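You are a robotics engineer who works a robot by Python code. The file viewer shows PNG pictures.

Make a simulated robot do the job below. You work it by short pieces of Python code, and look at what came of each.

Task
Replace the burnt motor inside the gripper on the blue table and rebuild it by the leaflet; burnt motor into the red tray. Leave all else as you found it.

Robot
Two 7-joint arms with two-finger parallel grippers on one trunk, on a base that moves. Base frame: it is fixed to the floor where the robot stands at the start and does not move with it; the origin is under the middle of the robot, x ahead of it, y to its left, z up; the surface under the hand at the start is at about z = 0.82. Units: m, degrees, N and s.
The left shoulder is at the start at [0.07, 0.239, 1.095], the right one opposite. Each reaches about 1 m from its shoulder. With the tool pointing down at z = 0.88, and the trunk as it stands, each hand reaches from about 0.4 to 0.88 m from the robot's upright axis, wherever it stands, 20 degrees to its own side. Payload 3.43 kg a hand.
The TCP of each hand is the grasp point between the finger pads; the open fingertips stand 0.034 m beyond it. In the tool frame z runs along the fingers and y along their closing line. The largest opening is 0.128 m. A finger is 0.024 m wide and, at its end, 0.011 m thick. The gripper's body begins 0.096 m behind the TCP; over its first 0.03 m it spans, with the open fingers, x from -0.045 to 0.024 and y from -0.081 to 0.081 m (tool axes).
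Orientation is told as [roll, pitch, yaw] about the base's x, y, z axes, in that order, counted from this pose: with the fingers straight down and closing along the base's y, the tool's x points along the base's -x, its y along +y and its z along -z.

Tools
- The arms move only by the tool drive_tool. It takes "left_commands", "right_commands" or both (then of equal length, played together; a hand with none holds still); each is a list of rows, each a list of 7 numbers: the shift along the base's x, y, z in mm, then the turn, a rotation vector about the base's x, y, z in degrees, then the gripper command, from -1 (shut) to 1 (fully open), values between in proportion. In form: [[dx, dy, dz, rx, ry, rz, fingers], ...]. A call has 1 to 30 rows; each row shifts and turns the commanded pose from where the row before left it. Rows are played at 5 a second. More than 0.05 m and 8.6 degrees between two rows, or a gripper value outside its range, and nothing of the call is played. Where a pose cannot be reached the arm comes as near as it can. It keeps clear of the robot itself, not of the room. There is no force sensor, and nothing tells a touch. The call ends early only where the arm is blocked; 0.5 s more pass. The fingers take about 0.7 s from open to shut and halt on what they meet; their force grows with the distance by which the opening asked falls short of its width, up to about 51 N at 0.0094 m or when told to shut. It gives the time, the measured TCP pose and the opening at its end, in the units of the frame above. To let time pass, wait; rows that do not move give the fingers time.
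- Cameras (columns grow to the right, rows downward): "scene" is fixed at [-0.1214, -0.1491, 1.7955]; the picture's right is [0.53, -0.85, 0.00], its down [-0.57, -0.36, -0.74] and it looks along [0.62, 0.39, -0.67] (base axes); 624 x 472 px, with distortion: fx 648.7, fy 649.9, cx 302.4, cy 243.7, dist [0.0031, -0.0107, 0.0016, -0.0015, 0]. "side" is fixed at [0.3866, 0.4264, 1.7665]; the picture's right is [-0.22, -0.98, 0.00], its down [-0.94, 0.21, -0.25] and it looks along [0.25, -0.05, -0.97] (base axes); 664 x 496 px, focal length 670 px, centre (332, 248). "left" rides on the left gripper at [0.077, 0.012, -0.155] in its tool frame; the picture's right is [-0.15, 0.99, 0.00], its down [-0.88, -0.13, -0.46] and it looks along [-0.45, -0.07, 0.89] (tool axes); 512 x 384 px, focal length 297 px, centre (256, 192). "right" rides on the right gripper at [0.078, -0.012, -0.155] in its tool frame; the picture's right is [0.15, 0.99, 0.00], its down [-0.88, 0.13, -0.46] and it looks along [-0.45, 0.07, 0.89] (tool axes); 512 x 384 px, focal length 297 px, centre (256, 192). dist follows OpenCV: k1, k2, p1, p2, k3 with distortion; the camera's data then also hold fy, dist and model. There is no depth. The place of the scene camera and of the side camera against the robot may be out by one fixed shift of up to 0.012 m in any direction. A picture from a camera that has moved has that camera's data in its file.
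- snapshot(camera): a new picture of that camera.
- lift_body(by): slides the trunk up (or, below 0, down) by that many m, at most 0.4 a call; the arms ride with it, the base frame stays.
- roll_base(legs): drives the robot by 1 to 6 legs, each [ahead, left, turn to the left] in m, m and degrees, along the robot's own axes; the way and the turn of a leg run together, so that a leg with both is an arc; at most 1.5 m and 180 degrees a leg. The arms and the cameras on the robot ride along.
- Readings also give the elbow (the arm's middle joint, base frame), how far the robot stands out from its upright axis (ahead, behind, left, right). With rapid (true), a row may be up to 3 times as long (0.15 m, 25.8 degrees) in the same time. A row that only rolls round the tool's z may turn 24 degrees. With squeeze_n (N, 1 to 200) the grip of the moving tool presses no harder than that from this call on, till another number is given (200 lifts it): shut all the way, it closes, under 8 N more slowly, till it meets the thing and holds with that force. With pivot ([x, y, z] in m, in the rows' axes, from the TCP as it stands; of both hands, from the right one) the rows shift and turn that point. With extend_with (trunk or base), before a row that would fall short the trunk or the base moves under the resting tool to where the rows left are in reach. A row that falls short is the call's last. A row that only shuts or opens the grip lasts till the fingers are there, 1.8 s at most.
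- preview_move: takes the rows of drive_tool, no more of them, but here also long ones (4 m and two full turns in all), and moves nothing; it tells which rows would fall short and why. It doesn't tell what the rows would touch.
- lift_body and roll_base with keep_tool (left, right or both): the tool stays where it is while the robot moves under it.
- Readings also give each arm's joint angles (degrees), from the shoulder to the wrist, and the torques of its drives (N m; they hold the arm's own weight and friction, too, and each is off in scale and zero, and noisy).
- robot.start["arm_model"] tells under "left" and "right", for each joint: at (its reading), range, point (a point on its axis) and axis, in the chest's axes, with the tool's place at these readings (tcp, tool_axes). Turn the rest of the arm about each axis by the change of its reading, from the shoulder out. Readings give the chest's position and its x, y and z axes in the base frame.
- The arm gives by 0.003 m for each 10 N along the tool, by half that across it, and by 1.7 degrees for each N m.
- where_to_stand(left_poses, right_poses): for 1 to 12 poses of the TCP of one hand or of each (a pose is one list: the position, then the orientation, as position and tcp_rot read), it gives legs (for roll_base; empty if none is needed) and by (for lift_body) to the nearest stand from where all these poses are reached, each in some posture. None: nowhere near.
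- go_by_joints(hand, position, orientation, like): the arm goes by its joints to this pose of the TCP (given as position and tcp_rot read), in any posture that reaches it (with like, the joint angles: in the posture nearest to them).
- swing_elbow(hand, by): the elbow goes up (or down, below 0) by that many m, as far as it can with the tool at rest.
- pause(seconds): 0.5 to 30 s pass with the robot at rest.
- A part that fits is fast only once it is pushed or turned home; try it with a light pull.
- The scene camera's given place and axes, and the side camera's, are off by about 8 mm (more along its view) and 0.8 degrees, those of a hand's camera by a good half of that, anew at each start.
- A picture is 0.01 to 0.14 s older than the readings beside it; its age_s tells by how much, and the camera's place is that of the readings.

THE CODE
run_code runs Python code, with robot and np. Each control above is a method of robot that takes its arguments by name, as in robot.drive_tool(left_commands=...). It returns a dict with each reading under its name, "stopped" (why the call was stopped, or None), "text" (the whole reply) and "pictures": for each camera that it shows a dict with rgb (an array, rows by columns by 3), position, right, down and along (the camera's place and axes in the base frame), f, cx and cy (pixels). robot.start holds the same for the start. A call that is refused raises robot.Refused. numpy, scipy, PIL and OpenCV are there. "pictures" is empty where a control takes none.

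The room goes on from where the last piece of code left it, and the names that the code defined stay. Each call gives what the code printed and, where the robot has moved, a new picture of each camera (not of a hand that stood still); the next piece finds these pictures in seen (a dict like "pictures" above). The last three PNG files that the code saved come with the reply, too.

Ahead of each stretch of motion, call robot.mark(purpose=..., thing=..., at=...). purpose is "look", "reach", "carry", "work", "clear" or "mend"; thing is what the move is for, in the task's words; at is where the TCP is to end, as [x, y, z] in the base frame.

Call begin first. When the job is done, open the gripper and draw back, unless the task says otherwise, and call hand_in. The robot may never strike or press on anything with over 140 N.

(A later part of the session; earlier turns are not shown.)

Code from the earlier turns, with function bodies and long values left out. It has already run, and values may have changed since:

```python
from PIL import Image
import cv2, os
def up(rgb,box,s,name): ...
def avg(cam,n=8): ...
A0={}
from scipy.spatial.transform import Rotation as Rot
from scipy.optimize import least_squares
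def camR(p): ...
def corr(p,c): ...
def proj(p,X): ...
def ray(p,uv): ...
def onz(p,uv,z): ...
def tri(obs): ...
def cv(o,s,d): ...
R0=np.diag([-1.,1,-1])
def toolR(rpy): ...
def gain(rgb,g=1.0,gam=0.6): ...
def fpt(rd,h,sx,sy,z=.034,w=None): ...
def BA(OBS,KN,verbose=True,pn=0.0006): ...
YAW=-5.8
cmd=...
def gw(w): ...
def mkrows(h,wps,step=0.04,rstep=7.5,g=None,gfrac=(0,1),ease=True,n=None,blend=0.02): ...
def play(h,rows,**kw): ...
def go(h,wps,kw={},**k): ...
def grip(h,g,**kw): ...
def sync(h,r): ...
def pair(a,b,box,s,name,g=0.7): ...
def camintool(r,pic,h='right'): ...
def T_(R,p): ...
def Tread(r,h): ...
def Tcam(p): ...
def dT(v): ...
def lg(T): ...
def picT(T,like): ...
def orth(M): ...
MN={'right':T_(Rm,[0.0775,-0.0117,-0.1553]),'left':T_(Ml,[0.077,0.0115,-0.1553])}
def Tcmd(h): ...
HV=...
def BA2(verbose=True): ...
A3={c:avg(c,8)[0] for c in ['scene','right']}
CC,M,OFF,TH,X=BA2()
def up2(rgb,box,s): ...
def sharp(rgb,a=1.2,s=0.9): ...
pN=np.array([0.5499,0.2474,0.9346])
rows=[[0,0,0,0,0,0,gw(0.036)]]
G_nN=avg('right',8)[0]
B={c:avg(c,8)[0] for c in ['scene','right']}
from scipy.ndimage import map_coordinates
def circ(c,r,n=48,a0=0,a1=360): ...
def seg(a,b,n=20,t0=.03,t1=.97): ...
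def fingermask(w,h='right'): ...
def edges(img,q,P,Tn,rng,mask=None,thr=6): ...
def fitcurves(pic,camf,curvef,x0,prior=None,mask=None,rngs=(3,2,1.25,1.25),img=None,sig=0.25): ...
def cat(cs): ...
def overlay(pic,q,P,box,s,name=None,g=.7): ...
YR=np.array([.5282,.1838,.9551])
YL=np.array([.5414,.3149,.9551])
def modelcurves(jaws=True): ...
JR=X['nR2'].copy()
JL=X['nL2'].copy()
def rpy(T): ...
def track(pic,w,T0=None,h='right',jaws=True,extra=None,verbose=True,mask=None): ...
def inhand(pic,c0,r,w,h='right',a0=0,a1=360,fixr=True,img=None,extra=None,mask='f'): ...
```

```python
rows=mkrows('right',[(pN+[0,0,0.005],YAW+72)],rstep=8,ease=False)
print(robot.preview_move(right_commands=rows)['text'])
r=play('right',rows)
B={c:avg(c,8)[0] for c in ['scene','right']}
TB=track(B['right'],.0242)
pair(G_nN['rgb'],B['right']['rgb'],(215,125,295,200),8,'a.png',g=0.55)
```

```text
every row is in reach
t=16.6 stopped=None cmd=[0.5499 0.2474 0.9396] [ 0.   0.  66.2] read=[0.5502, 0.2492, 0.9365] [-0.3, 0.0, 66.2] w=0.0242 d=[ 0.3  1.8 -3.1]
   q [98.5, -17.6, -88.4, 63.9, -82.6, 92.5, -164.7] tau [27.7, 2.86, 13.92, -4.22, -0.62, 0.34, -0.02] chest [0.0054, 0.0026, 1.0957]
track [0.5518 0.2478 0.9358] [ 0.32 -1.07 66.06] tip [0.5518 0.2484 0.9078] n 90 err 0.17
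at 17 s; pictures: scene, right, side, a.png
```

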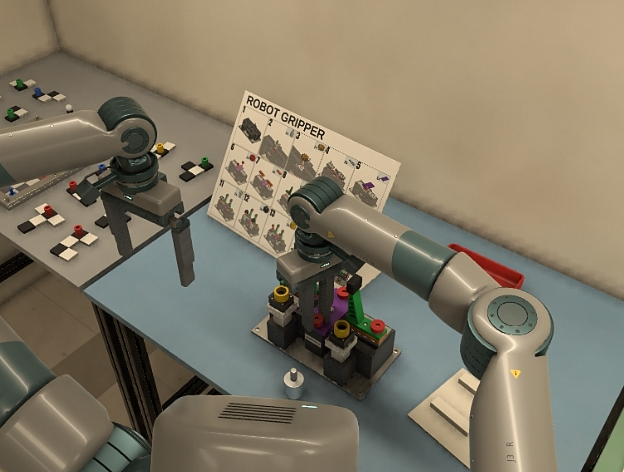

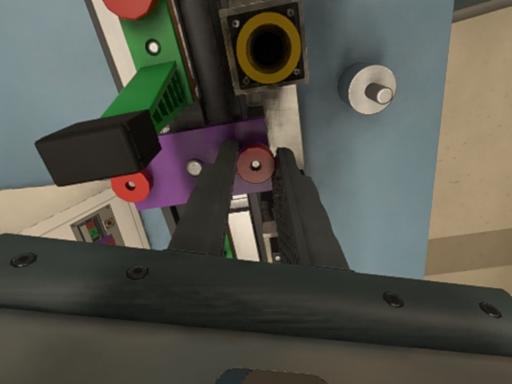

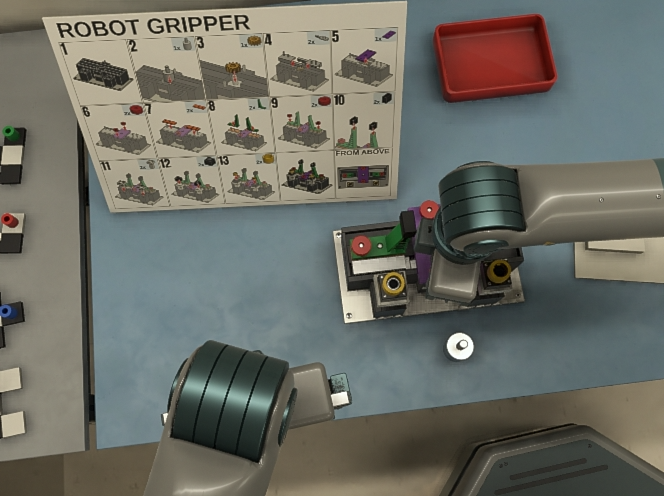

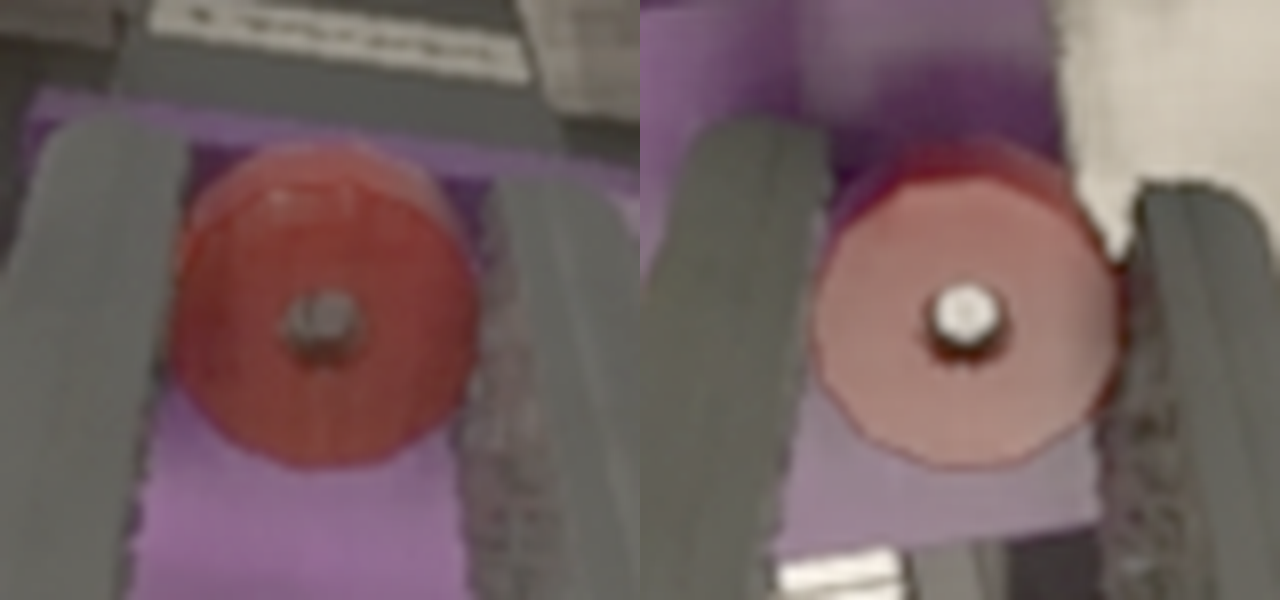

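```python
R4=r; A4=B; C4=Tcmd('right')
up(gain(B['right']['rgb'],1,.7),(30,0,410,270),4.5,'a.png')
```

```text
at 17 s; pictures: a.png
```

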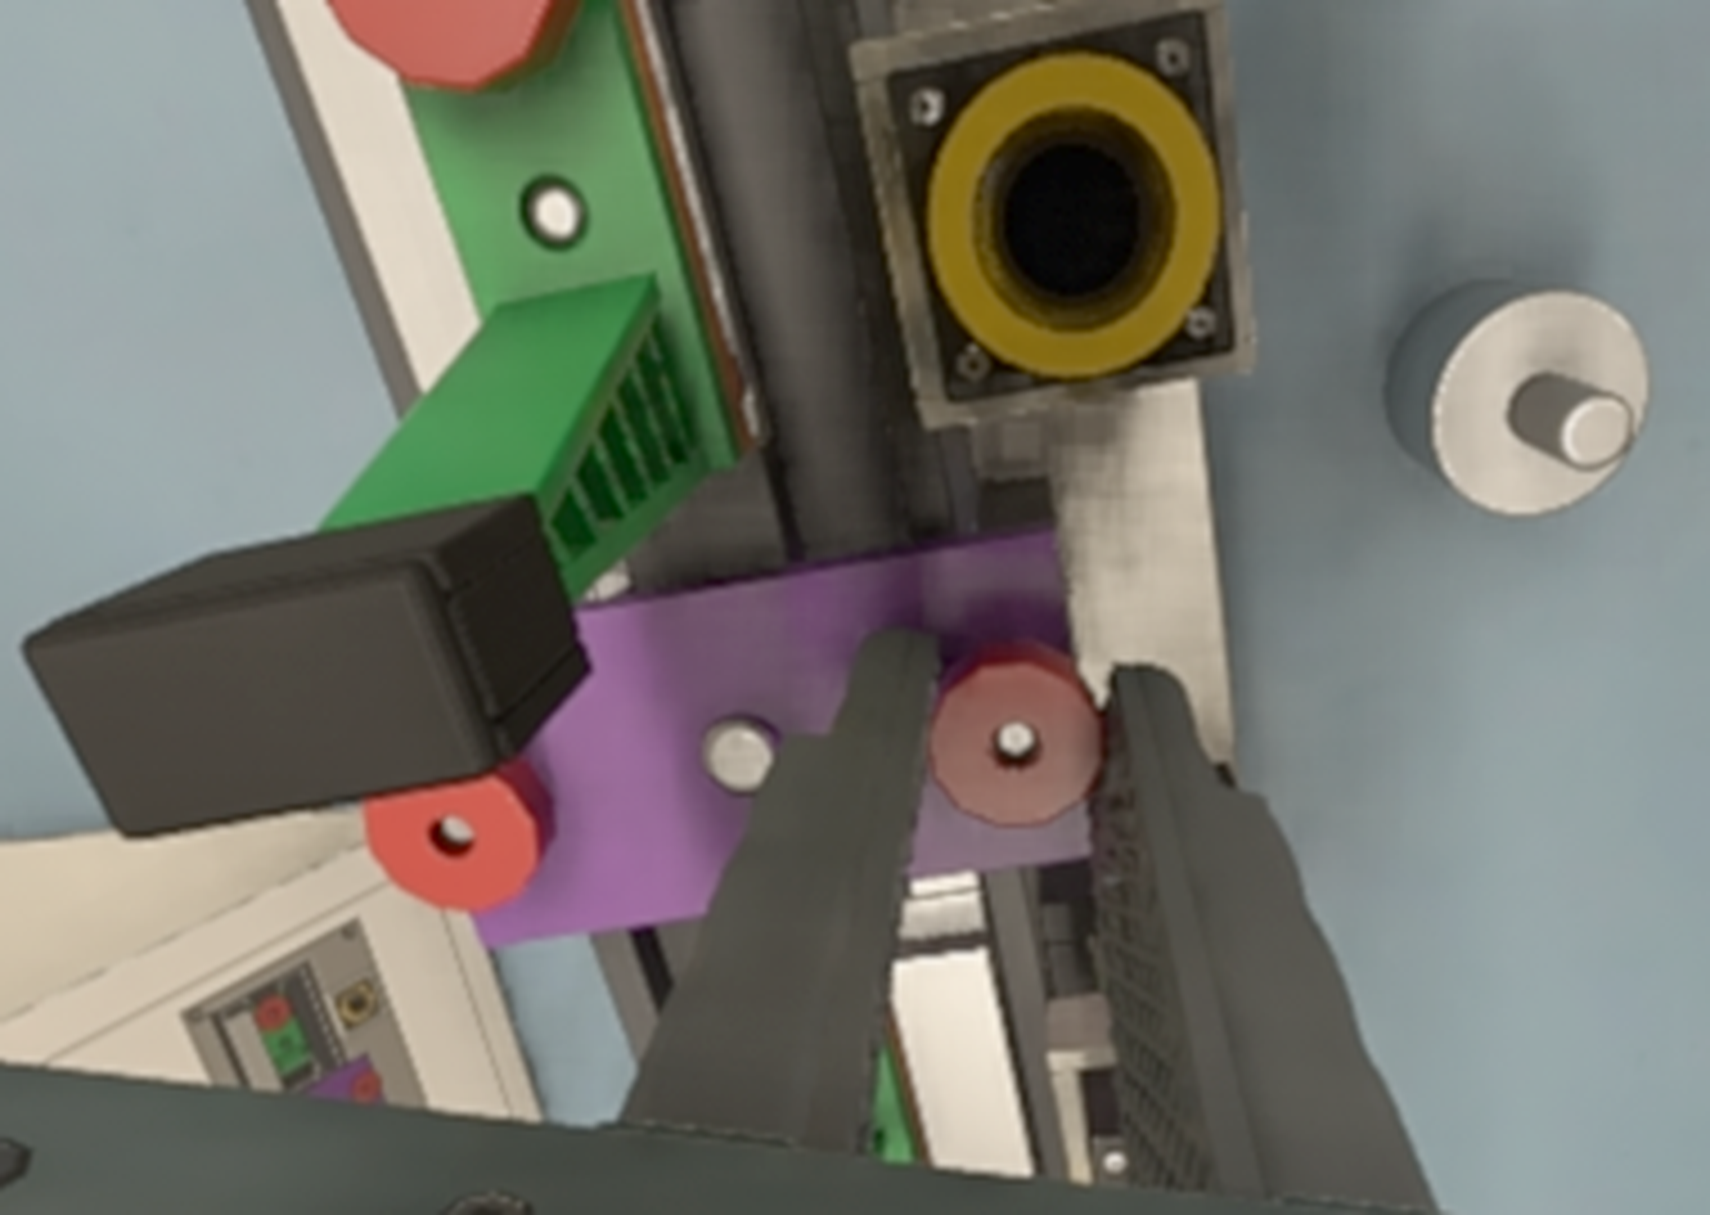

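```python
d=cv((30,0),4.5,dict(yR=(1075,214),qR1=(1172,58),qR2=(1200,322),qR3=(972,361),pR2=(554,211),nF=(451,835),shaft=(738,757),mS=(1596,432),mB=(1540,403),vNR=(1056,535),vNL=(1090,856),vFL=(487,949),qL1=(1114,1161)))
HV.append(dict(h='right',pic=A4['right'],rd=R4,d=d,cmd=None))
CC,M,OFF,TH,X=BA2()
print(X['nN'],X['nF'],X['shaft'],X['vNL'],X['hNR'],X['rFL'],X['b1NL'],X['yR'],X['yL'],X['mS'],X['mB'])
inhand(A4['right'],np.array([0,0,.022]),.0125,.0242)
print((np.linalg.inv(TH[-1])@np.r_[X['nN'],1]))
```

```text
side [ 5.9914 -3.5087 14.1845] [ 0.1973 -0.3529  0.2355]
scene [11.6547  6.7321 17.8227] [ 0.6552 -0.6722  0.2436]
left [ 0.076   0.0132 -0.1556] [-0.1427 -0.3174  0.0801]
right [ 0.0694 -0.01   -0.1529] [0.4314 0.0455 0.1908]
off [0.471  0.1891 0.3579] [-0.0038 -0.0151 -0.078 ] wx 0.01130022208520961
0 right [0.6303 0.0292 0.9974] [-0.04  0.11  0.07] -read [-0.3  1.2 -0.3] -pic [-1.1  0.2  1.1] -cmd None {}
1 left [0.4165 0.488  1.0622] [-0.03  0.03  0.02] -read [ 0.1 -1.1  0.5] -pic [-0.7  1.1 -0.4] -cmd None {}
2 right [0.5719 0.1869 1.0448] [-2.91 -1.04 -7.67] -read [0.7 0.4 1.1] -pic [ 0.4  0.  -0.5] -cmd None {'vNR': 0.8, 'vFL': 0.9, 'hNR': 0.9, 'nL2': 0.6}
3 right [0.548  0.2453 0.9886] [-0.25  0.16 -5.84] -read [0.3 0.7 0.6] -pic [-0.5  0.1 -0.4] -cmd [-0.1  0.1  0.5] {'yR': 1.0, 'vNR': 1.1, 'mB': 0.8}
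4 right [0.5524 0.2478 0.9361] [ 0.06 -0.11 -5.92] -read [-0.7 -0.   0.9] -pic [-0.2 -0.5 -0. ] -cmd [1.1 0.3 0.3] {}
5 right [0.551  0.2482 0.9356] [-0.23 -0.02 66.31] -read [ 0.8 -1.  -0.9] -pic [ 1.1 -0.8 -1.3] -cmd None {'mB': 0.6, 'vNL': 3.0, 'vFL': 0.8, 'qL1': 37.6}
FT [[0.0, -0.2], [-0.1, -0.3], [-0.0, -0.3], [-0.3, -0.0], [-0.0, -0.1], [0.1, 0.1], [-0.2, -0.0], [0.0, 0.2], [0.4, 1.6], [0.0, 0.1]]
FF [[-0.2, -1.5], [-0.5, 0.0], [-0.1, -0.3], [-0.1, -0.8], [-0.0, -0.2], [-0.1, 0.1]]
[0.5508 0.2476 0.9135] [0.6334 0.2392 0.9133] [0.5927 0.243  0.901 ] [0.5437 0.2743 0.8995] [0.5438 0.1313 0.891 ] [0.6592 0.0019 0.8223] [ 0.6234 -0.0035  0.8344] [0.5275 0.1839 0.9556] [0.5405 0.3147 0.9554] [0.4561 0.2354 0.878 ] [0.4558 0.235  0.8528]
inhand [-3.46  0.65 32.88] 35 0.14
[ 0.0007 -0.      0.0221  1.    ]
at 17 s; pictures: none, as the robot has not moved
```

```python
HV[-1]['d'].pop('qL1'); HV[-1]['d'].pop('vNL')
robot.mark(purpose='work',thing='pull near red nut off its pin',at=[float(pN[0]),float(pN[1]),0.955])
for dz in (0.005,0.003,0.003,0.003):
    r=go('right',[(cmd['right']['p']+[0.0003,0,dz],None)],step=0.005,ease=False)
    if r['right_position'][2]>0.941 or r['stopped']: break
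B={c:avg(c,6)[0] for c in ['scene','right']}
pair(A4['right']['rgb'],B['right']['rgb'],(190,100,330,230),5,'a.png')
```

```text
t=17.1 stopped=None cmd=[0.5502 0.2474 0.9446] [ 0.   0.  66.2] read=[0.5502, 0.2492, 0.9366] [-0.2, 0.0, 66.2] w=0.0242 d=[ 0.   1.8 -8. ]
   q [98.6, -17.5, -88.4, 64.1, -82.5, 92.5, -164.6] tau [32.99, 4.96, 16.25, -4.62, -1.07, 0.5, -0.04] chest [0.0052, 0.0028, 1.0941]
t=17.9 stopped=None cmd=[0.5505 0.2474 0.9476] [ 0.   0.  66.2] read=[0.5512, 0.2482, 0.9388] [0.1, 0.1, 66.3] w=0.0244 d=[ 0.7  0.8 -8.8]
   q [98.8, -17.5, -88.2, 63.9, -82.2, 92.8, -164.9] tau [36.43, 4.3, 18.52, -6.02, -0.99, 0.26, 0.09] chest [0.0071, 0.0026, 1.0953]
t=18.5 stopped=None cmd=[0.5508 0.2474 0.9506] [ 0.   0.  66.2] read=[0.551, 0.2488, 0.9417] [0.3, 0.2, 66.2] w=0.0244 d=[ 0.2  1.4 -8.9]
   q [99.0, -17.7, -88.0, 63.4, -82.0, 93.1, -165.1] tau [36.4, 4.83, 18.4, -6.44, -1.29, 0.1, -0.03] chest [0.0067, 0.0024, 1.0954]
at 19 s; pictures: scene, right, side, a.png
```

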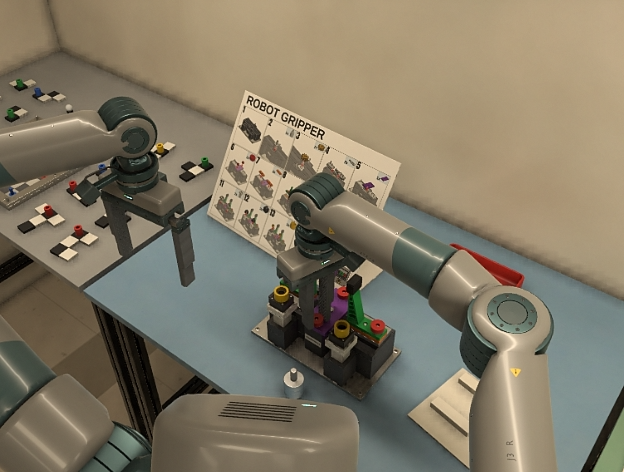

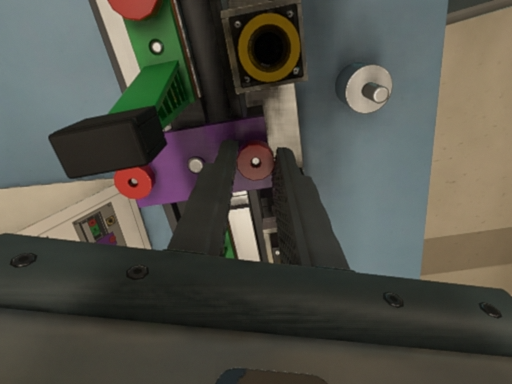

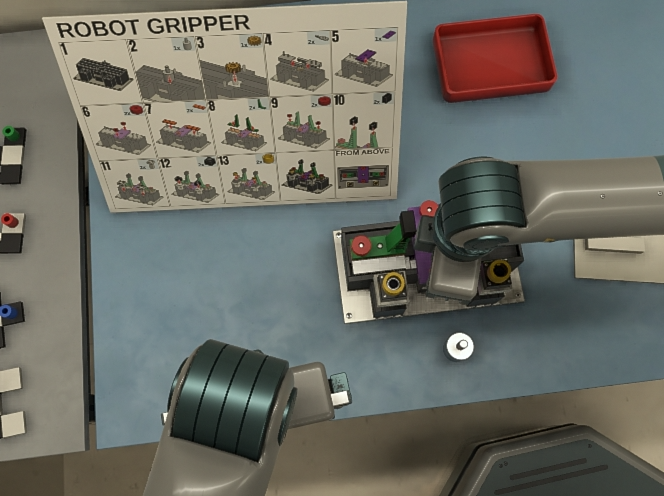

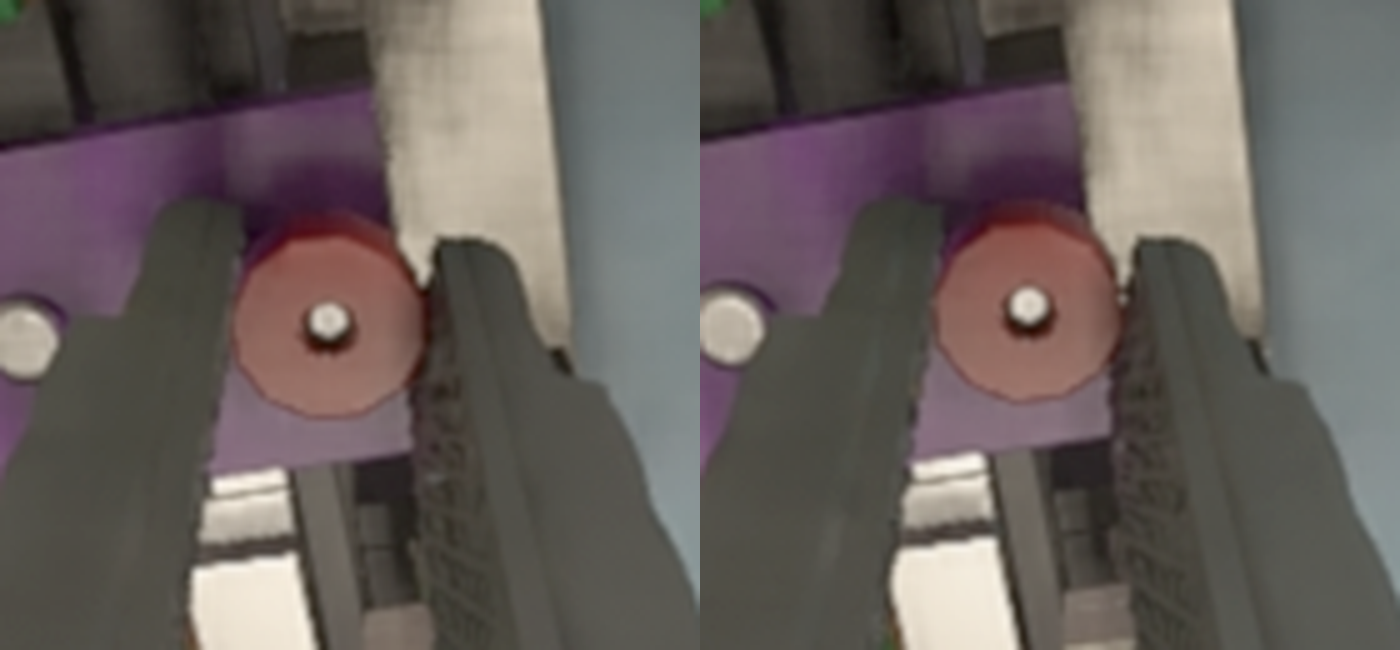

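```python
sq=corr(A0['side'],CC['side']); cq=corr(A0['scene'],CC['scene'])
print('leaflet',tri([(sq,(406.5,1.3)),(cq,(401,163))]),tri([(sq,(42,17)),(cq,(246,91))]),tri([(sq,(110,212)),(cq,(207,212))]),onz(sq,(397,198),0.825))
def rollrows(deg,g,step=24):
    n=int(np.ceil(abs(deg)/step-1e-9)); return [[0,0,0,0,0,deg/n,g] for _ in range(n)]
pN=np.array([0.5503,0.2474,0.9352])
robot.mark(purpose='work',thing='unscrew the near red nut',at=pN.tolist())
c=cmd['right']; dp=(pN-c['p'])*1000
go_=gw(0.034)
rows=[[dp[0]/2,dp[1]/2,-9,0,0,0,-1],[0,0,0,0,0,0,go_],[dp[0]/2,dp[1]/2,dp[2]+9,0,0,0,go_]]+rollrows(-300,go_)
print(robot.preview_move(right_commands=rows)['text'])
r=play('right',rows)
B={c:avg(c,6)[0] for c in ['right']}
TB=track(B['right'],.034)
```

```text
leaflet [0.8338 0.2372 1.0824] [0.908  0.6499 1.0803] [0.7557 0.673  0.8328] [0.6866 0.2623 0.825 ]
every row is in reach
t=22.6 stopped=None cmd=[0.5503 0.2474 0.9352] [  0.    0.  126.2] read=[0.5527, 0.247, 0.935] [0.0, 0.0, 126.1] w=0.0344 d=[ 2.4 -0.4 -0.2]
   q [111.8, -19.6, -109.2, 63.4, -59.1, 77.0, 129.6] tau [21.15, 3.39, 8.32, -6.98, -0.54, -0.42, 0.07] chest [0.0034, 0.002, 1.0953]
track [0.5525 0.2495 0.9377] [ -0.34   0.69 126.14] tip [0.5528 0.2494 0.9097] n 43 err 0.14
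at 23 s; pictures: scene, right, side
```

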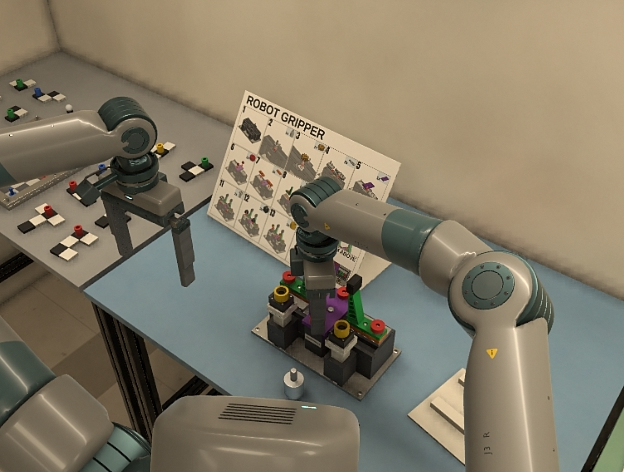

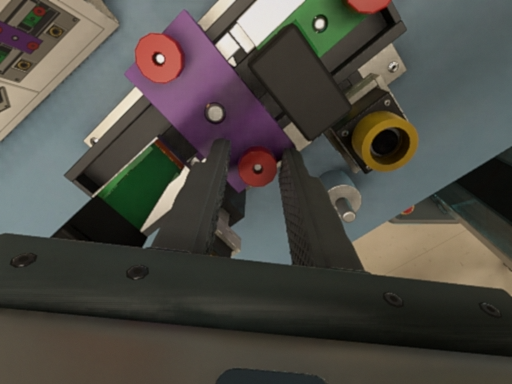

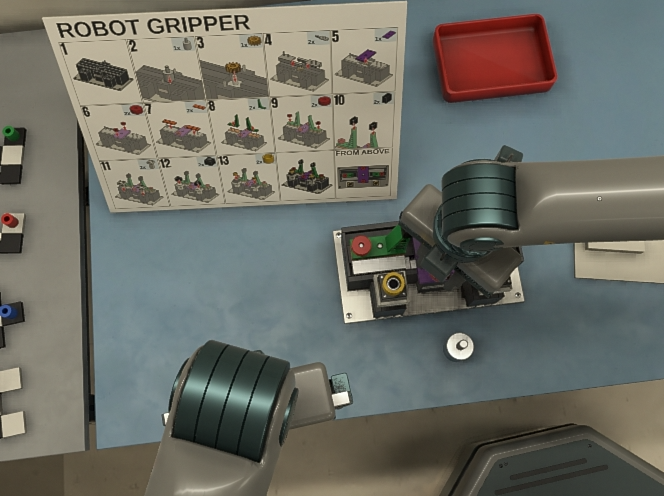

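```python
R5=r; A5=B; C5=Tcmd('right')
up(gain(B['right']['rgb'],1,.7),(55,0,425,240),4.5,'a.png')
```

```text
at 23 s; pictures: a.png
```

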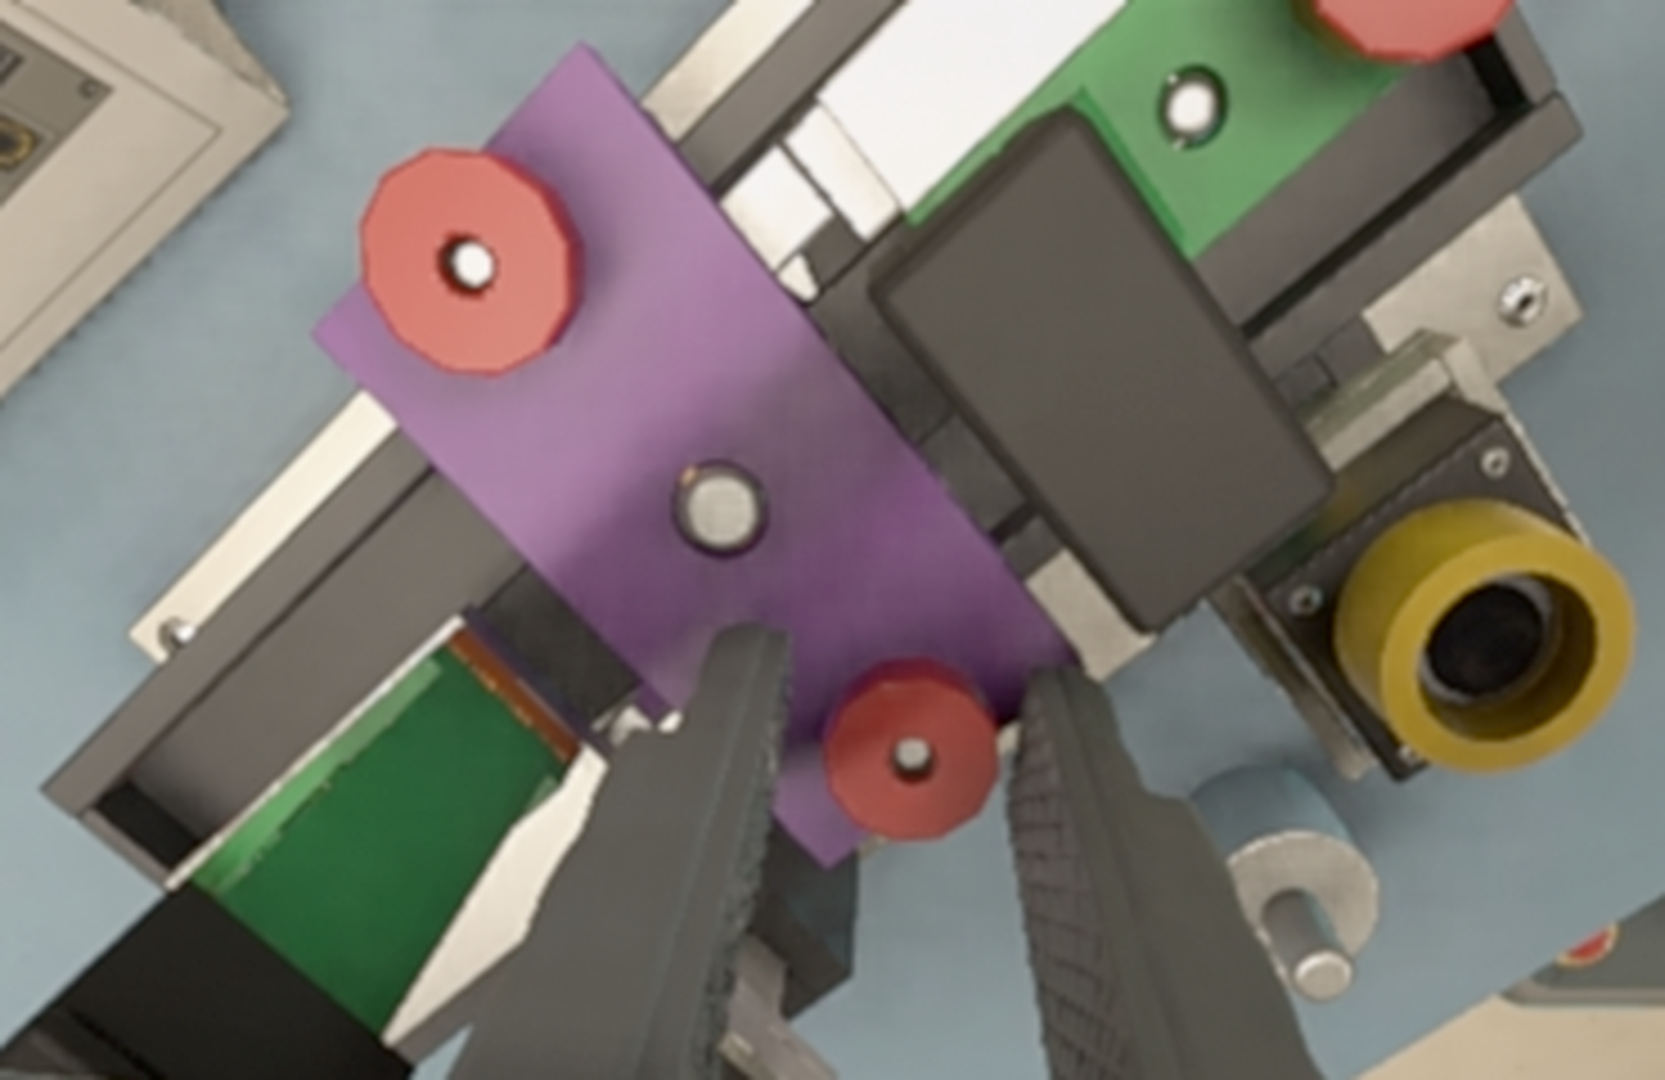

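```python
d=cv((55,0),4.5,dict(yR=(1507,653),qR1=(1495,461),pR2=(1193,106),nF=(467,263),shaft=(720,509),mS=(1323,974),vFR=(581,42),vFL=(311,331),vNL=(828,869),sFR=(1522,299),cFR=(1584,315),cBL=(129,636),hNR=(1583,131),hFL=(40,790),nN=(912,759)))
HV.append(dict(h='right',pic=A5['right'],rd=R5,d=d,cmd=C5))
CC,M,OFF,TH,X=BA2()
print(X['nN'],X['nF'],X['shaft'],X['vNL'],X['hNR'],X['rFL'],X['b1NL'],X['yR'],X['yL'],X['mS'],X['mB'])
for T in TH[3:]: print((np.linalg.inv(T)@np.r_[X['nN'],1]))
```

```text
side [ 5.2097 -2.0799 14.8713] [ 0.2903 -0.2883  0.2192]
scene [ 8.6009  7.4563 18.184 ] [ 0.6956 -0.5259  0.1736]
left [ 0.0761  0.0133 -0.1554] [-0.2084 -0.3357  0.0734]
right [ 0.0701 -0.0097 -0.1528] [ 0.2795 -0.0626  0.163 ]
off [1.1219 0.2602 0.3979] [ 0.0066 -0.0246 -0.079 ] wx 0.011314996958726516
0 right [0.6302 0.0293 0.9977] [-0.03  0.13  0.06] -read [-0.4  1.3  0. ] -pic [-1.2  0.3  1.4] -cmd None {}
1 left [0.4166 0.4876 1.0618] [-0.04  0.02  0.02] -read [ 0.2 -1.5  0.1] -pic [-0.6  0.8 -0.7] -cmd None {'cFR': 0.7}
2 right [0.5717 0.187  1.0448] [-2.87 -0.99 -7.65] -read [0.5 0.5 1.1] -pic [ 0.3  0.  -0.4] -cmd None {'vNR': 0.9, 'hNR': 1.0, 'nL2': 0.6}
3 right [0.5479 0.2454 0.9885] [-0.26  0.15 -5.84] -read [0.2 0.8 0.5] -pic [-0.6  0.1 -0.5] -cmd [-0.2  0.1  0.4] {'yR': 0.8, 'vNR': 0.9, 'mB': 0.7}
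4 right [0.5524 0.2477 0.936 ] [ 0.04 -0.11 -5.92] -read [-0.7 -0.1  0.8] -pic [-0.1 -0.5 -0.1] -cmd [1.2 0.3 0.2] {'qR1': 0.7}
5 right [0.5512 0.2484 0.9357] [-0.13 -0.02 66.25] -read [ 1.  -0.8 -0.8] -pic [ 1.3 -0.6 -1.3] -cmd None {'yR': 0.7, 'shaft': 0.7, 'vFL': 1.0}
6 right [0.5525 0.2478 0.9358] [ -0.05  -0.02 126.12] -read [-0.2  0.8  0.8] -pic [ 0.1 -1.1 -0.3] -cmd [2.2 0.4 0.6] {'qR1': 41.5, 'hNR': 0.7}
FT [[0.1, -0.1], [0.0, -0.2], [-0.1, -0.2], [-0.4, 0.0], [-0.0, -0.2], [0.1, 0.1], [-0.2, -0.1], [0.1, 0.2], [0.4, 1.7], [-0.0, 0.2]]
FF [[-0.1, -1.4], [-0.4, 0.0], [0.1, -0.3], [-0.1, -0.7], [-0.1, -0.1], [-0.1, 0.2]]
[0.5507 0.2475 0.9138] [0.6335 0.2392 0.9136] [0.5923 0.2429 0.902 ] [0.5432 0.2741 0.9002] [0.5438 0.1311 0.8914] [0.6593 0.0018 0.8228] [ 0.6235 -0.0036  0.8349] [0.5274 0.184  0.9557] [0.5403 0.3147 0.9555] [0.4563 0.2355 0.8782] [0.456  0.235  0.8531]
[-0.0027  0.0028  0.0748  1.    ]
[ 0.0018 -0.0004  0.0223  1.    ]
[0.001  0.0002 0.0219 1.    ]
[-0.0009  0.0016  0.022   1.    ]
at 23 s; pictures: none, as the robot has not moved
```

```python
HV[-1]['d'].pop('qR1')
r=play('right',[[-1.5,-0.2,0,0,0,0,go_],[0,0,0,0,0,0,-1]])
G5=avg('right',6)[0]
r=play('right',[[0,0,3.5,0,0,0,-1]]+rollrows(96,-1))
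for i in range(2):
    if r['stopped'] or r['right_position'][2]>0.9395: break
    r=play('right',rollrows(72,-1))
B={c:avg(c,6)[0] for c in ['right']}
TB=track(B['right'],.0244)
pair(G_nN['rgb'],B['right']['rgb'],(215,125,295,200),8,'a.png',g=0.55)
```

```text
t=23.2 stopped=None cmd=[0.5488 0.2472 0.9352] [  0.    0.  126.2] read=[0.5513, 0.2472, 0.9342] [0.1, 0.1, 125.8] w=0.0226 d=[ 2.5  0.  -1. ]
   q [111.9, -19.7, -109.2, 63.6, -59.0, 77.1, 130.0] tau [21.08, 3.36, 9.14, -6.15, -0.39, -0.75, 0.02] chest [0.0032, 0.0019, 1.0954]
t=25.1 stopped=None cmd=[0.5488 0.2472 0.9387] [   0.     0.  -137.8] read=[0.5511, 0.247, 0.9346] [0.1, 0.0, -137.9] w=0.0225 d=[ 2.3 -0.2 -4.1]
   q [105.6, -17.9, -99.2, 64.3, -70.8, 84.1, 37.6] tau [25.32, 0.95, 12.88, -5.14, 0.18, -0.38, -0.04] chest [0.0044, 0.0015, 1.0951]
t=26.3 stopped=None cmd=[0.5488 0.2472 0.9387] [  0.    0.  -65.8] read=[0.5499, 0.2468, 0.9368] [-0.1, -0.1, -65.9] w=0.0225 d=[ 1.1 -0.4 -1.9]
   q [102.1, -17.6, -93.9, 64.0, -76.6, 88.2, -33.5] tau [25.13, 1.48, 13.63, -5.85, -0.32, -0.71, -0.1] chest [0.0039, 0.0012, 1.0951]
t=27.5 stopped=None cmd=[0.5488 0.2472 0.9387] [0.  0.  6.2] read=[0.5499, 0.2469, 0.937] [-0.1, -0.2, 6.0] w=0.0225 d=[ 1.1 -0.3 -1.7]
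   q [99.6, -17.4, -90.2, 64.2, -80.8, 91.1, -104.6] tau [25.52, 0.15, 12.56, -4.35, -0.17, -0.15, 0.04] chest [0.0043, 0.0016, 1.0951]
track [0.5505 0.2474 0.9364] [-0.   -0.03  6.  ] tip [0.5505 0.2474 0.9084] n 214 err 0.14
at 27 s; pictures: scene, right, side, a.png
```

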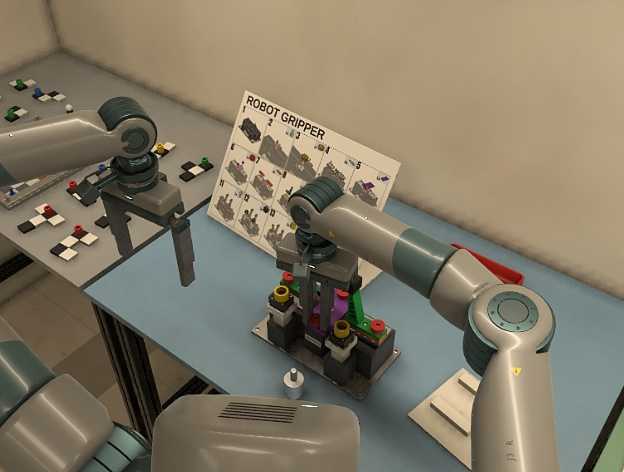

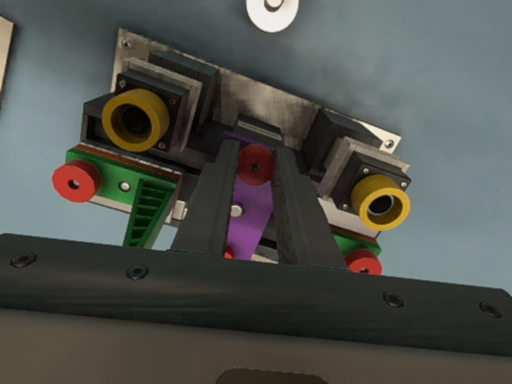

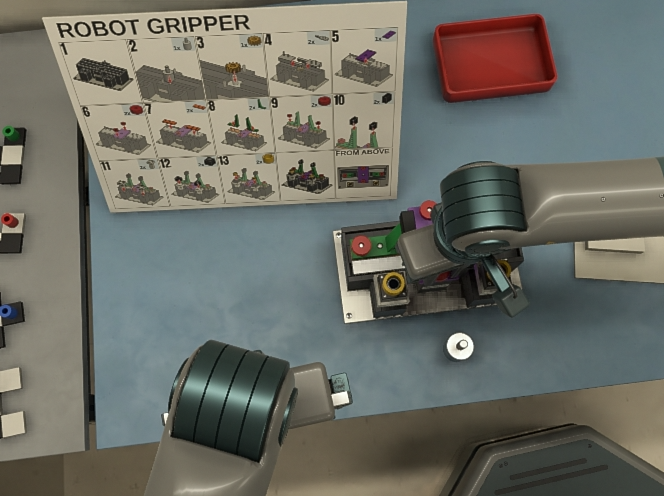

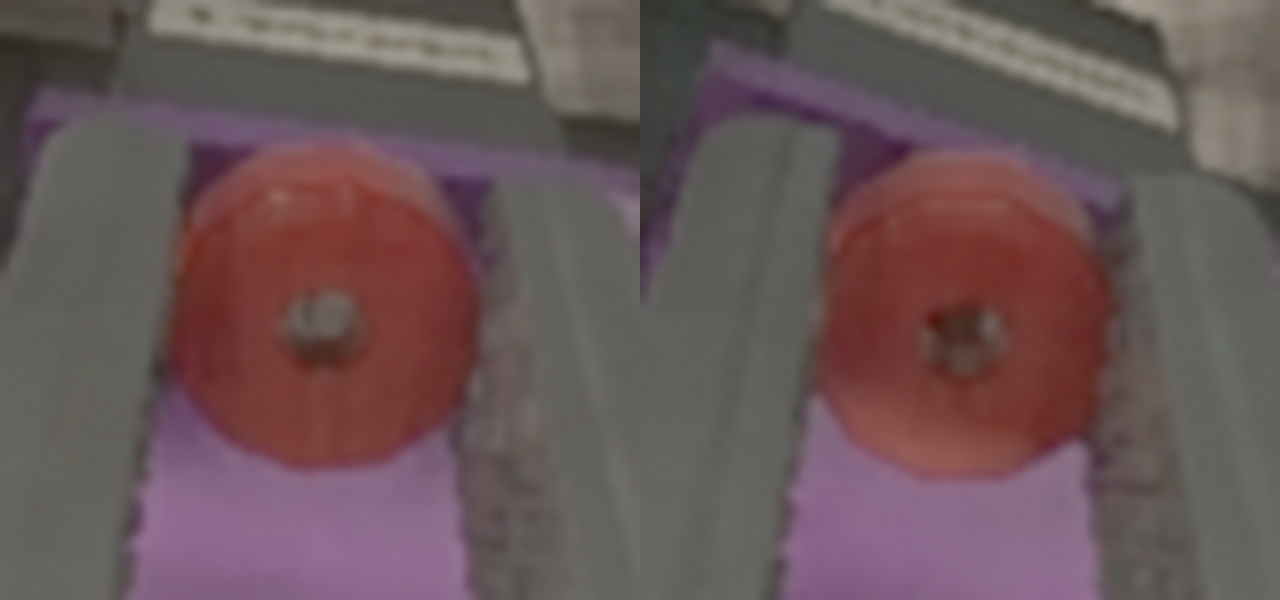

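```python
def redimg(pic):
    f=pic['rgb'].astype(float)+4; s=f.sum(2); return np.stack([f[...,0]/s*400,f[...,2]/s*400],-1)
def nutfit(pic,T,z0=.9135,a0=-80,a1=80):
    q=picT(T@M['right'],pic); yaw=rpy(T)[2]
    f=lambda x: circ([0.5507,0.2475,x[0]],.0123,40,a0+yaw,a1+yaw)
    return fitcurves(pic,lambda x:q,f,[z0],None,None,rngs=(2.5,1.5,1),img=redimg(pic))
for p,w in ((A3['right'],.038),(G_nN,.0242),(B['right'],.0225)):
    T=track(p,w); print(nutfit(p,T,a0=-60,a1=60))
s1=avg('scene',6)[0]
pair(A3['scene']['rgb'],s1['rgb'],(298,305,335,338),20,'a.png',g=0.6)
```

```text
track [0.5526 0.2477 0.9355] [ 0.07  0.07 -5.93] tip [0.5526 0.2477 0.9075] n 222 err 0.15
(array([0.9135]), 40, 0.13084285025431755)
track [0.5515 0.2475 0.9356] [ 0.08  0.24 -5.96] tip [0.5514 0.2475 0.9076] n 228 err 0.14
(array([0.9132]), 40, 0.13589584967476737)
track [0.5505 0.2474 0.9364] [-0.   -0.03  6.  ] tip [0.5505 0.2474 0.9084] n 214 err 0.14
(array([0.9146]), 40, 0.13008295834120098)
at 27 s; pictures: a.png
```

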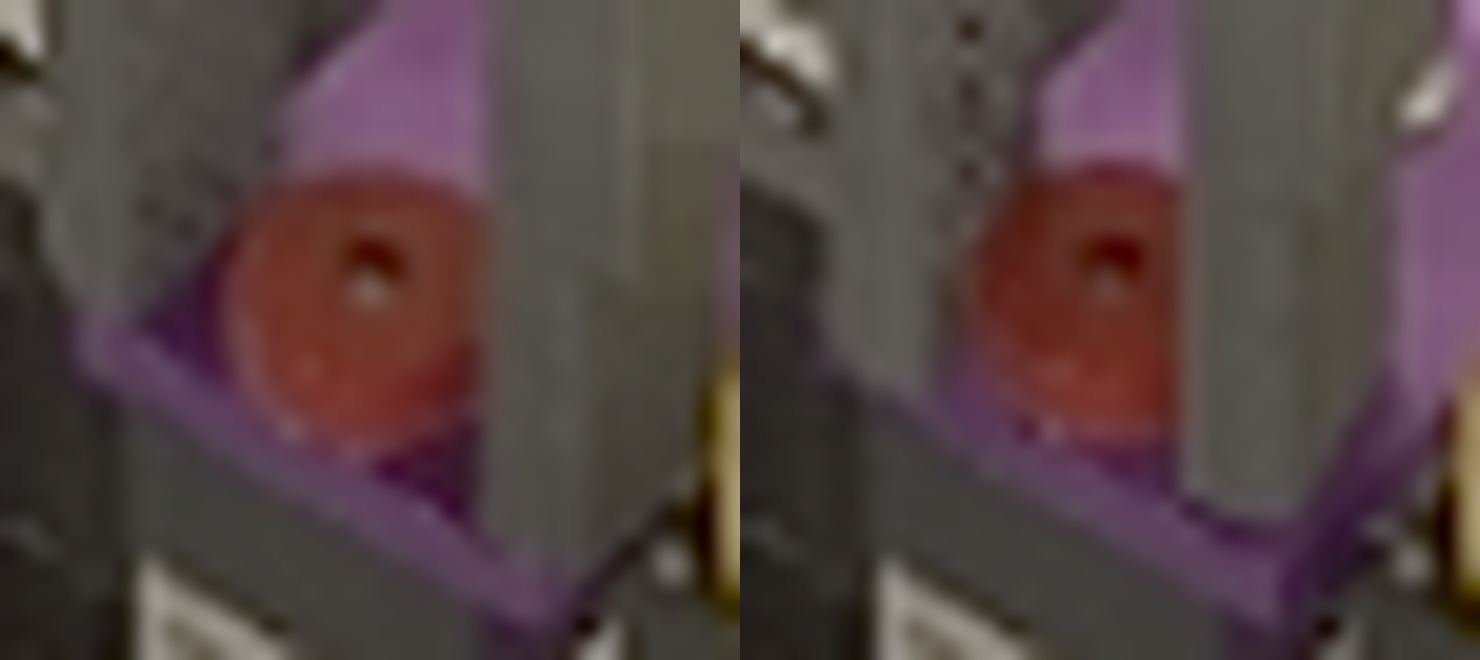

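```python
r=play('right',[[0,0,4,0,0,0,-1]])
B={c:avg(c,6)[0] for c in ['right']}
TB=track(B['right'],.0225); print(nutfit(B['right'],TB,z0=TB[2,3]-.0218,a0=-60,a1=60))
```

```text
t=27.9 stopped=None cmd=[0.5488 0.2472 0.9427] [0.  0.  6.2] read=[0.5499, 0.2469, 0.937] [-0.1, -0.1, 6.1] w=0.0225 d=[ 1.1 -0.3 -5.7]
   q [99.7, -17.4, -90.1, 64.3, -80.7, 91.1, -104.6] tau [30.44, 2.59, 15.8, -4.56, -0.22, -0.37, 0.02] chest [0.0049, 0.0018, 1.0949]
track [0.5505 0.2474 0.9364] [0.01 0.01 6.15] tip [0.5505 0.2474 0.9084] n 216 err 0.14
(array([0.9146]), 40, 0.13869301117740068)
at 28 s; pictures: scene, side
```

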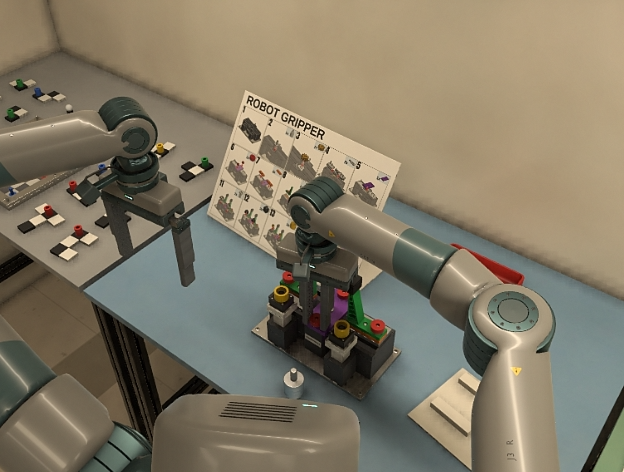

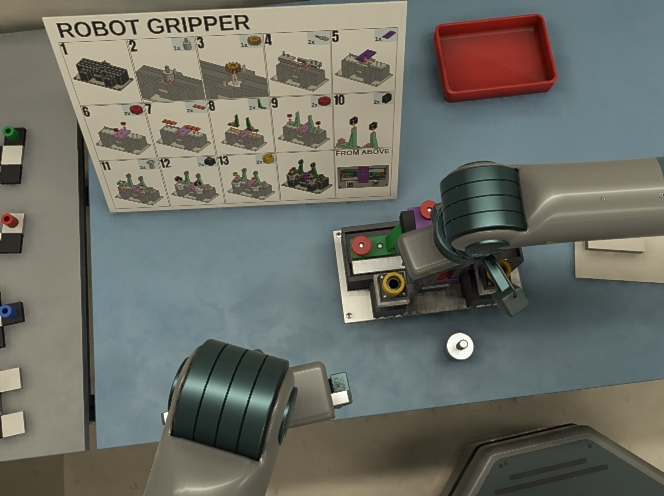

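```python
r=play('right',rollrows(60,-1))
```

```text
t=29.2 stopped=None cmd=[0.5488 0.2472 0.9427] [ 0.   0.  66.2] read=[0.5499, 0.2471, 0.9372] [0.0, 0.2, 66.1] w=0.0225 d=[ 1.1 -0.1 -5.5]
   q [98.2, -17.5, -87.9, 64.1, -83.1, 93.0, -164.5] tau [30.86, -1.08, 17.69, -5.13, -0.23, -0.57, -0.07] chest [0.0049, 0.0016, 1.0951]
at 29 s; pictures: scene, right, side
```

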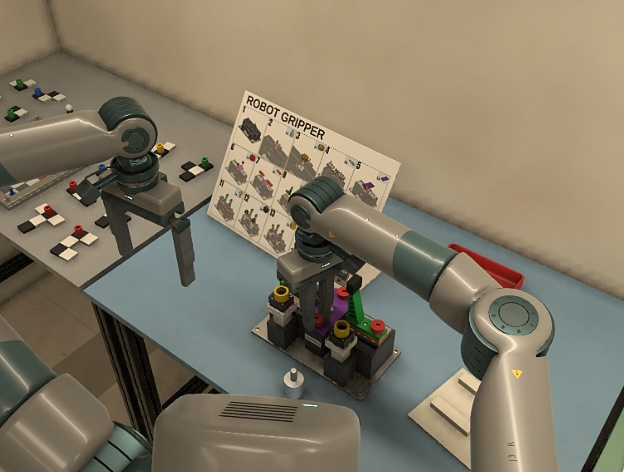

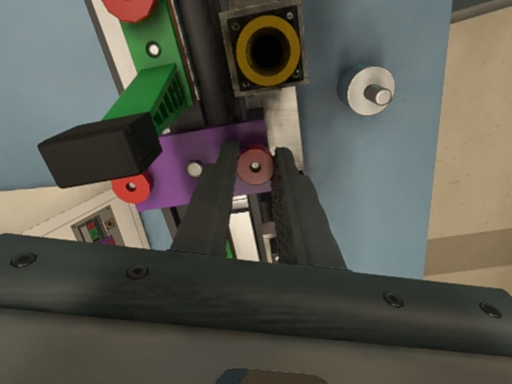

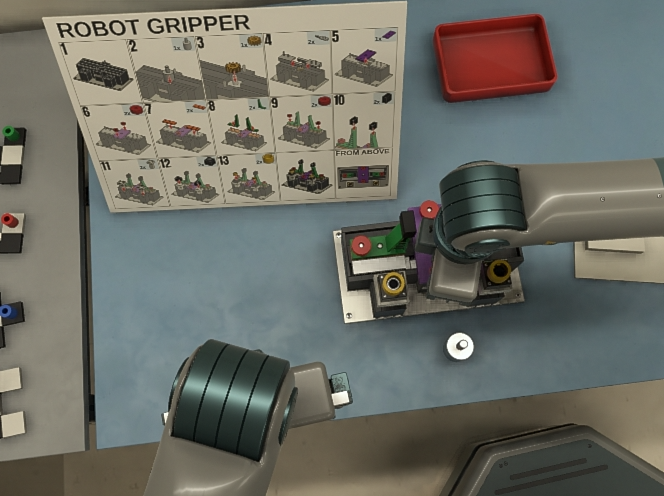

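```python
def windback(zc,deg=-330,w=0.033):
    dz=(zc-cmd['right']['p'][2])*1000; g=gw(w)
    return play('right',[[0,0,dz,0,0,0,-1],[0,0,0,0,0,0,g]]+rollrows(deg,g)+[[0,0,0,0,0,0,-1]])
def unscrew(chunks,lift=5.0,free=0.0035):
    z0=cmd['right']['p'][2]; tot=0; first=True
    for ch in chunks:
        r=play('right',([[0,0,lift,0,0,0,-1]] if first else [])+rollrows(ch,-1)); first=False; tot+=ch
        if r['stopped'] or (r['right_position'][2]-z0>free and r['right_joint torques'][0]<26): break
    return r,tot
r=windback(0.9362)
r,tot=unscrew([120,96,114],lift=6)
print(tot)
B={c:avg(c,6)[0] for c in ['right']}
pair(A4['right']['rgb'],B['right']['rgb'],(215,125,295,200),8,'a.png',g=0.55)
```

```text
t=33.2 stopped=None cmd=[0.5488 0.2472 0.9362] [ 0.   0.  96.2] read=[0.551, 0.2475, 0.9351] [0.0, -0.1, 96.5] w=0.0225 d=[ 2.2  0.3 -1.1]
   q [113.7, -20.1, -111.9, 63.9, -55.7, 74.8, 158.3] tau [22.43, 5.44, 8.54, -6.57, -0.42, 0.57, 0.08] chest [0.0036, 0.0025, 1.096]
t=35.0 stopped=None cmd=[0.5488 0.2472 0.9422] [   0.     0.  -143.8] read=[0.55, 0.2464, 0.9349] [0.1, -0.4, -143.6] w=0.0225 d=[ 1.2 -0.8 -7.3]
   q [105.4, -18.0, -98.9, 63.9, -70.7, 84.7, 43.2] tau [31.91, 6.01, 15.68, -7.46, -1.21, -0.54, -0.06] chest [0.0043, 0.0022, 1.0966]
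t=36.4 stopped=None cmd=[0.5488 0.2472 0.9422] [  0.    0.  -47.8] read=[0.5519, 0.2469, 0.9357] [-0.2, -0.3, -47.7] w=0.0225 d=[ 3.1 -0.3 -6.5]
   q [101.1, -17.5, -92.3, 64.1, -78.3, 89.6, -51.3] tau [29.6, 1.95, 16.16, -5.97, -0.23, -0.87, -0.22] chest [0.0046, 0.002, 1.0966]
t=38.1 stopped=None cmd=[0.5488 0.2472 0.9422] [ 0.   0.  66.2] read=[0.55, 0.2482, 0.936] [-0.1, 0.0, 66.3] w=0.0225 d=[ 1.2  1.  -6.2]
   q [98.0, -17.5, -87.6, 64.1, -83.5, 93.1, -164.6] tau [31.2, 2.32, 15.4, -5.72, -0.6, -0.34, -0.07] chest [0.0044, 0.0022, 1.0966]
330
at 38 s; pictures: scene, side, a.png
```

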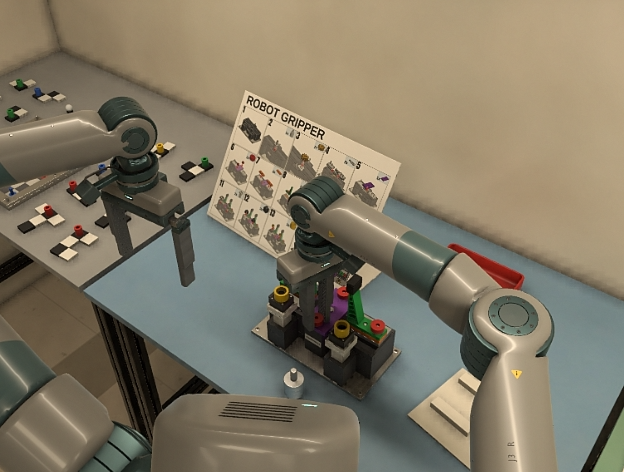

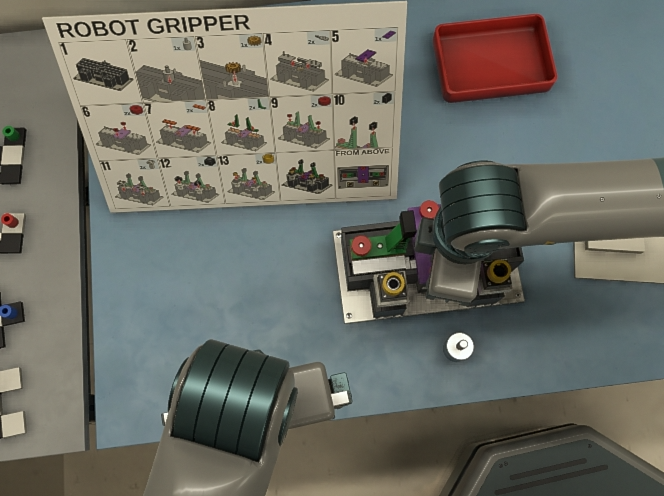

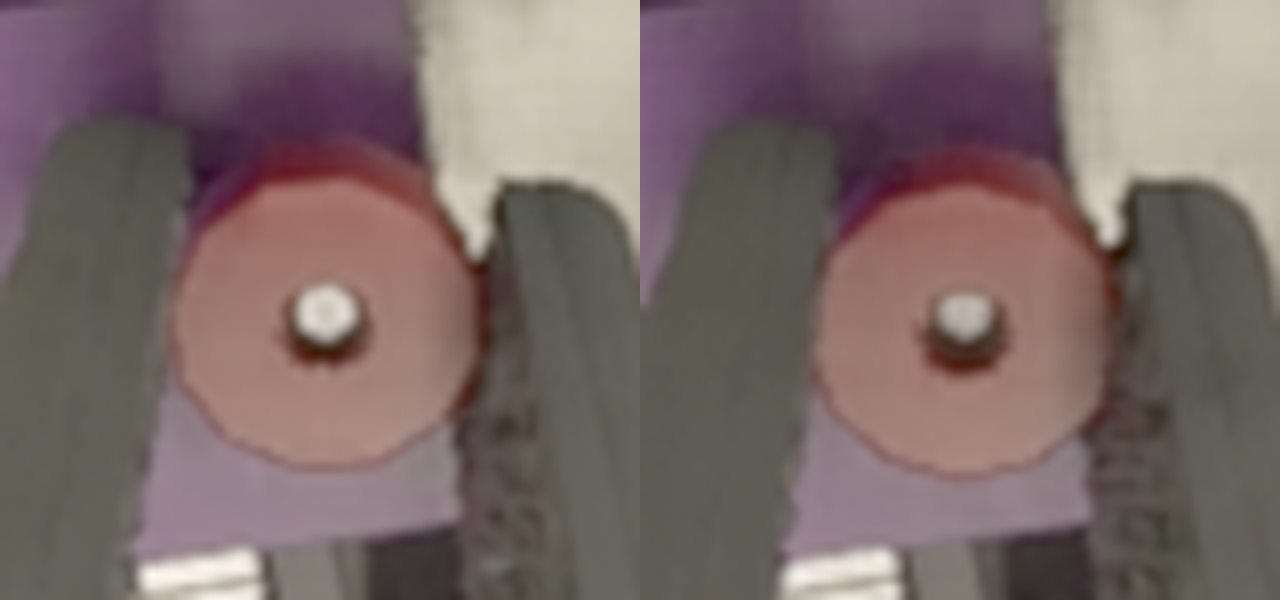

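```python
YR=np.array([.5282,.1838,.9551])
def extra_cover():
    return cat([seg(X['vNR'],X['vFR'],25),seg(X['vNL'],X['vFL'],25),circ(X['nF'],.0123,24),circ(X['mB'],.018,24)])
for p,w in ((A4['right'],.0242),(B['right'],.0225)):
    T=track(p,w,T0=TH[5],extra=extra_cover()); print(nutfit(p,T,a0=-60,a1=60))
s2=avg('scene',8)[0]
o=Image.new('RGB',(1500,560))
for i,s in enumerate((A4['scene'],s2)): o.paste(up2(gain(s['rgb'],1,.6),(298,308,335,336),20),(750*i,0))
o.save('a.png')
```

```text
track [0.5514 0.248  0.9353] [ 0.24 -0.44 66.46] tip [0.5514 0.2483 0.9073] n 151 err 0.24
(array([0.9146]), 40, 0.1344743933299865)
track [0.5513 0.2477 0.9363] [ 0.3  -0.4  66.57] tip [0.5512 0.2479 0.9083] n 155 err 0.22
(array([0.9162]), 40, 0.13433785234793988)
at 38 s; pictures: a.png
```

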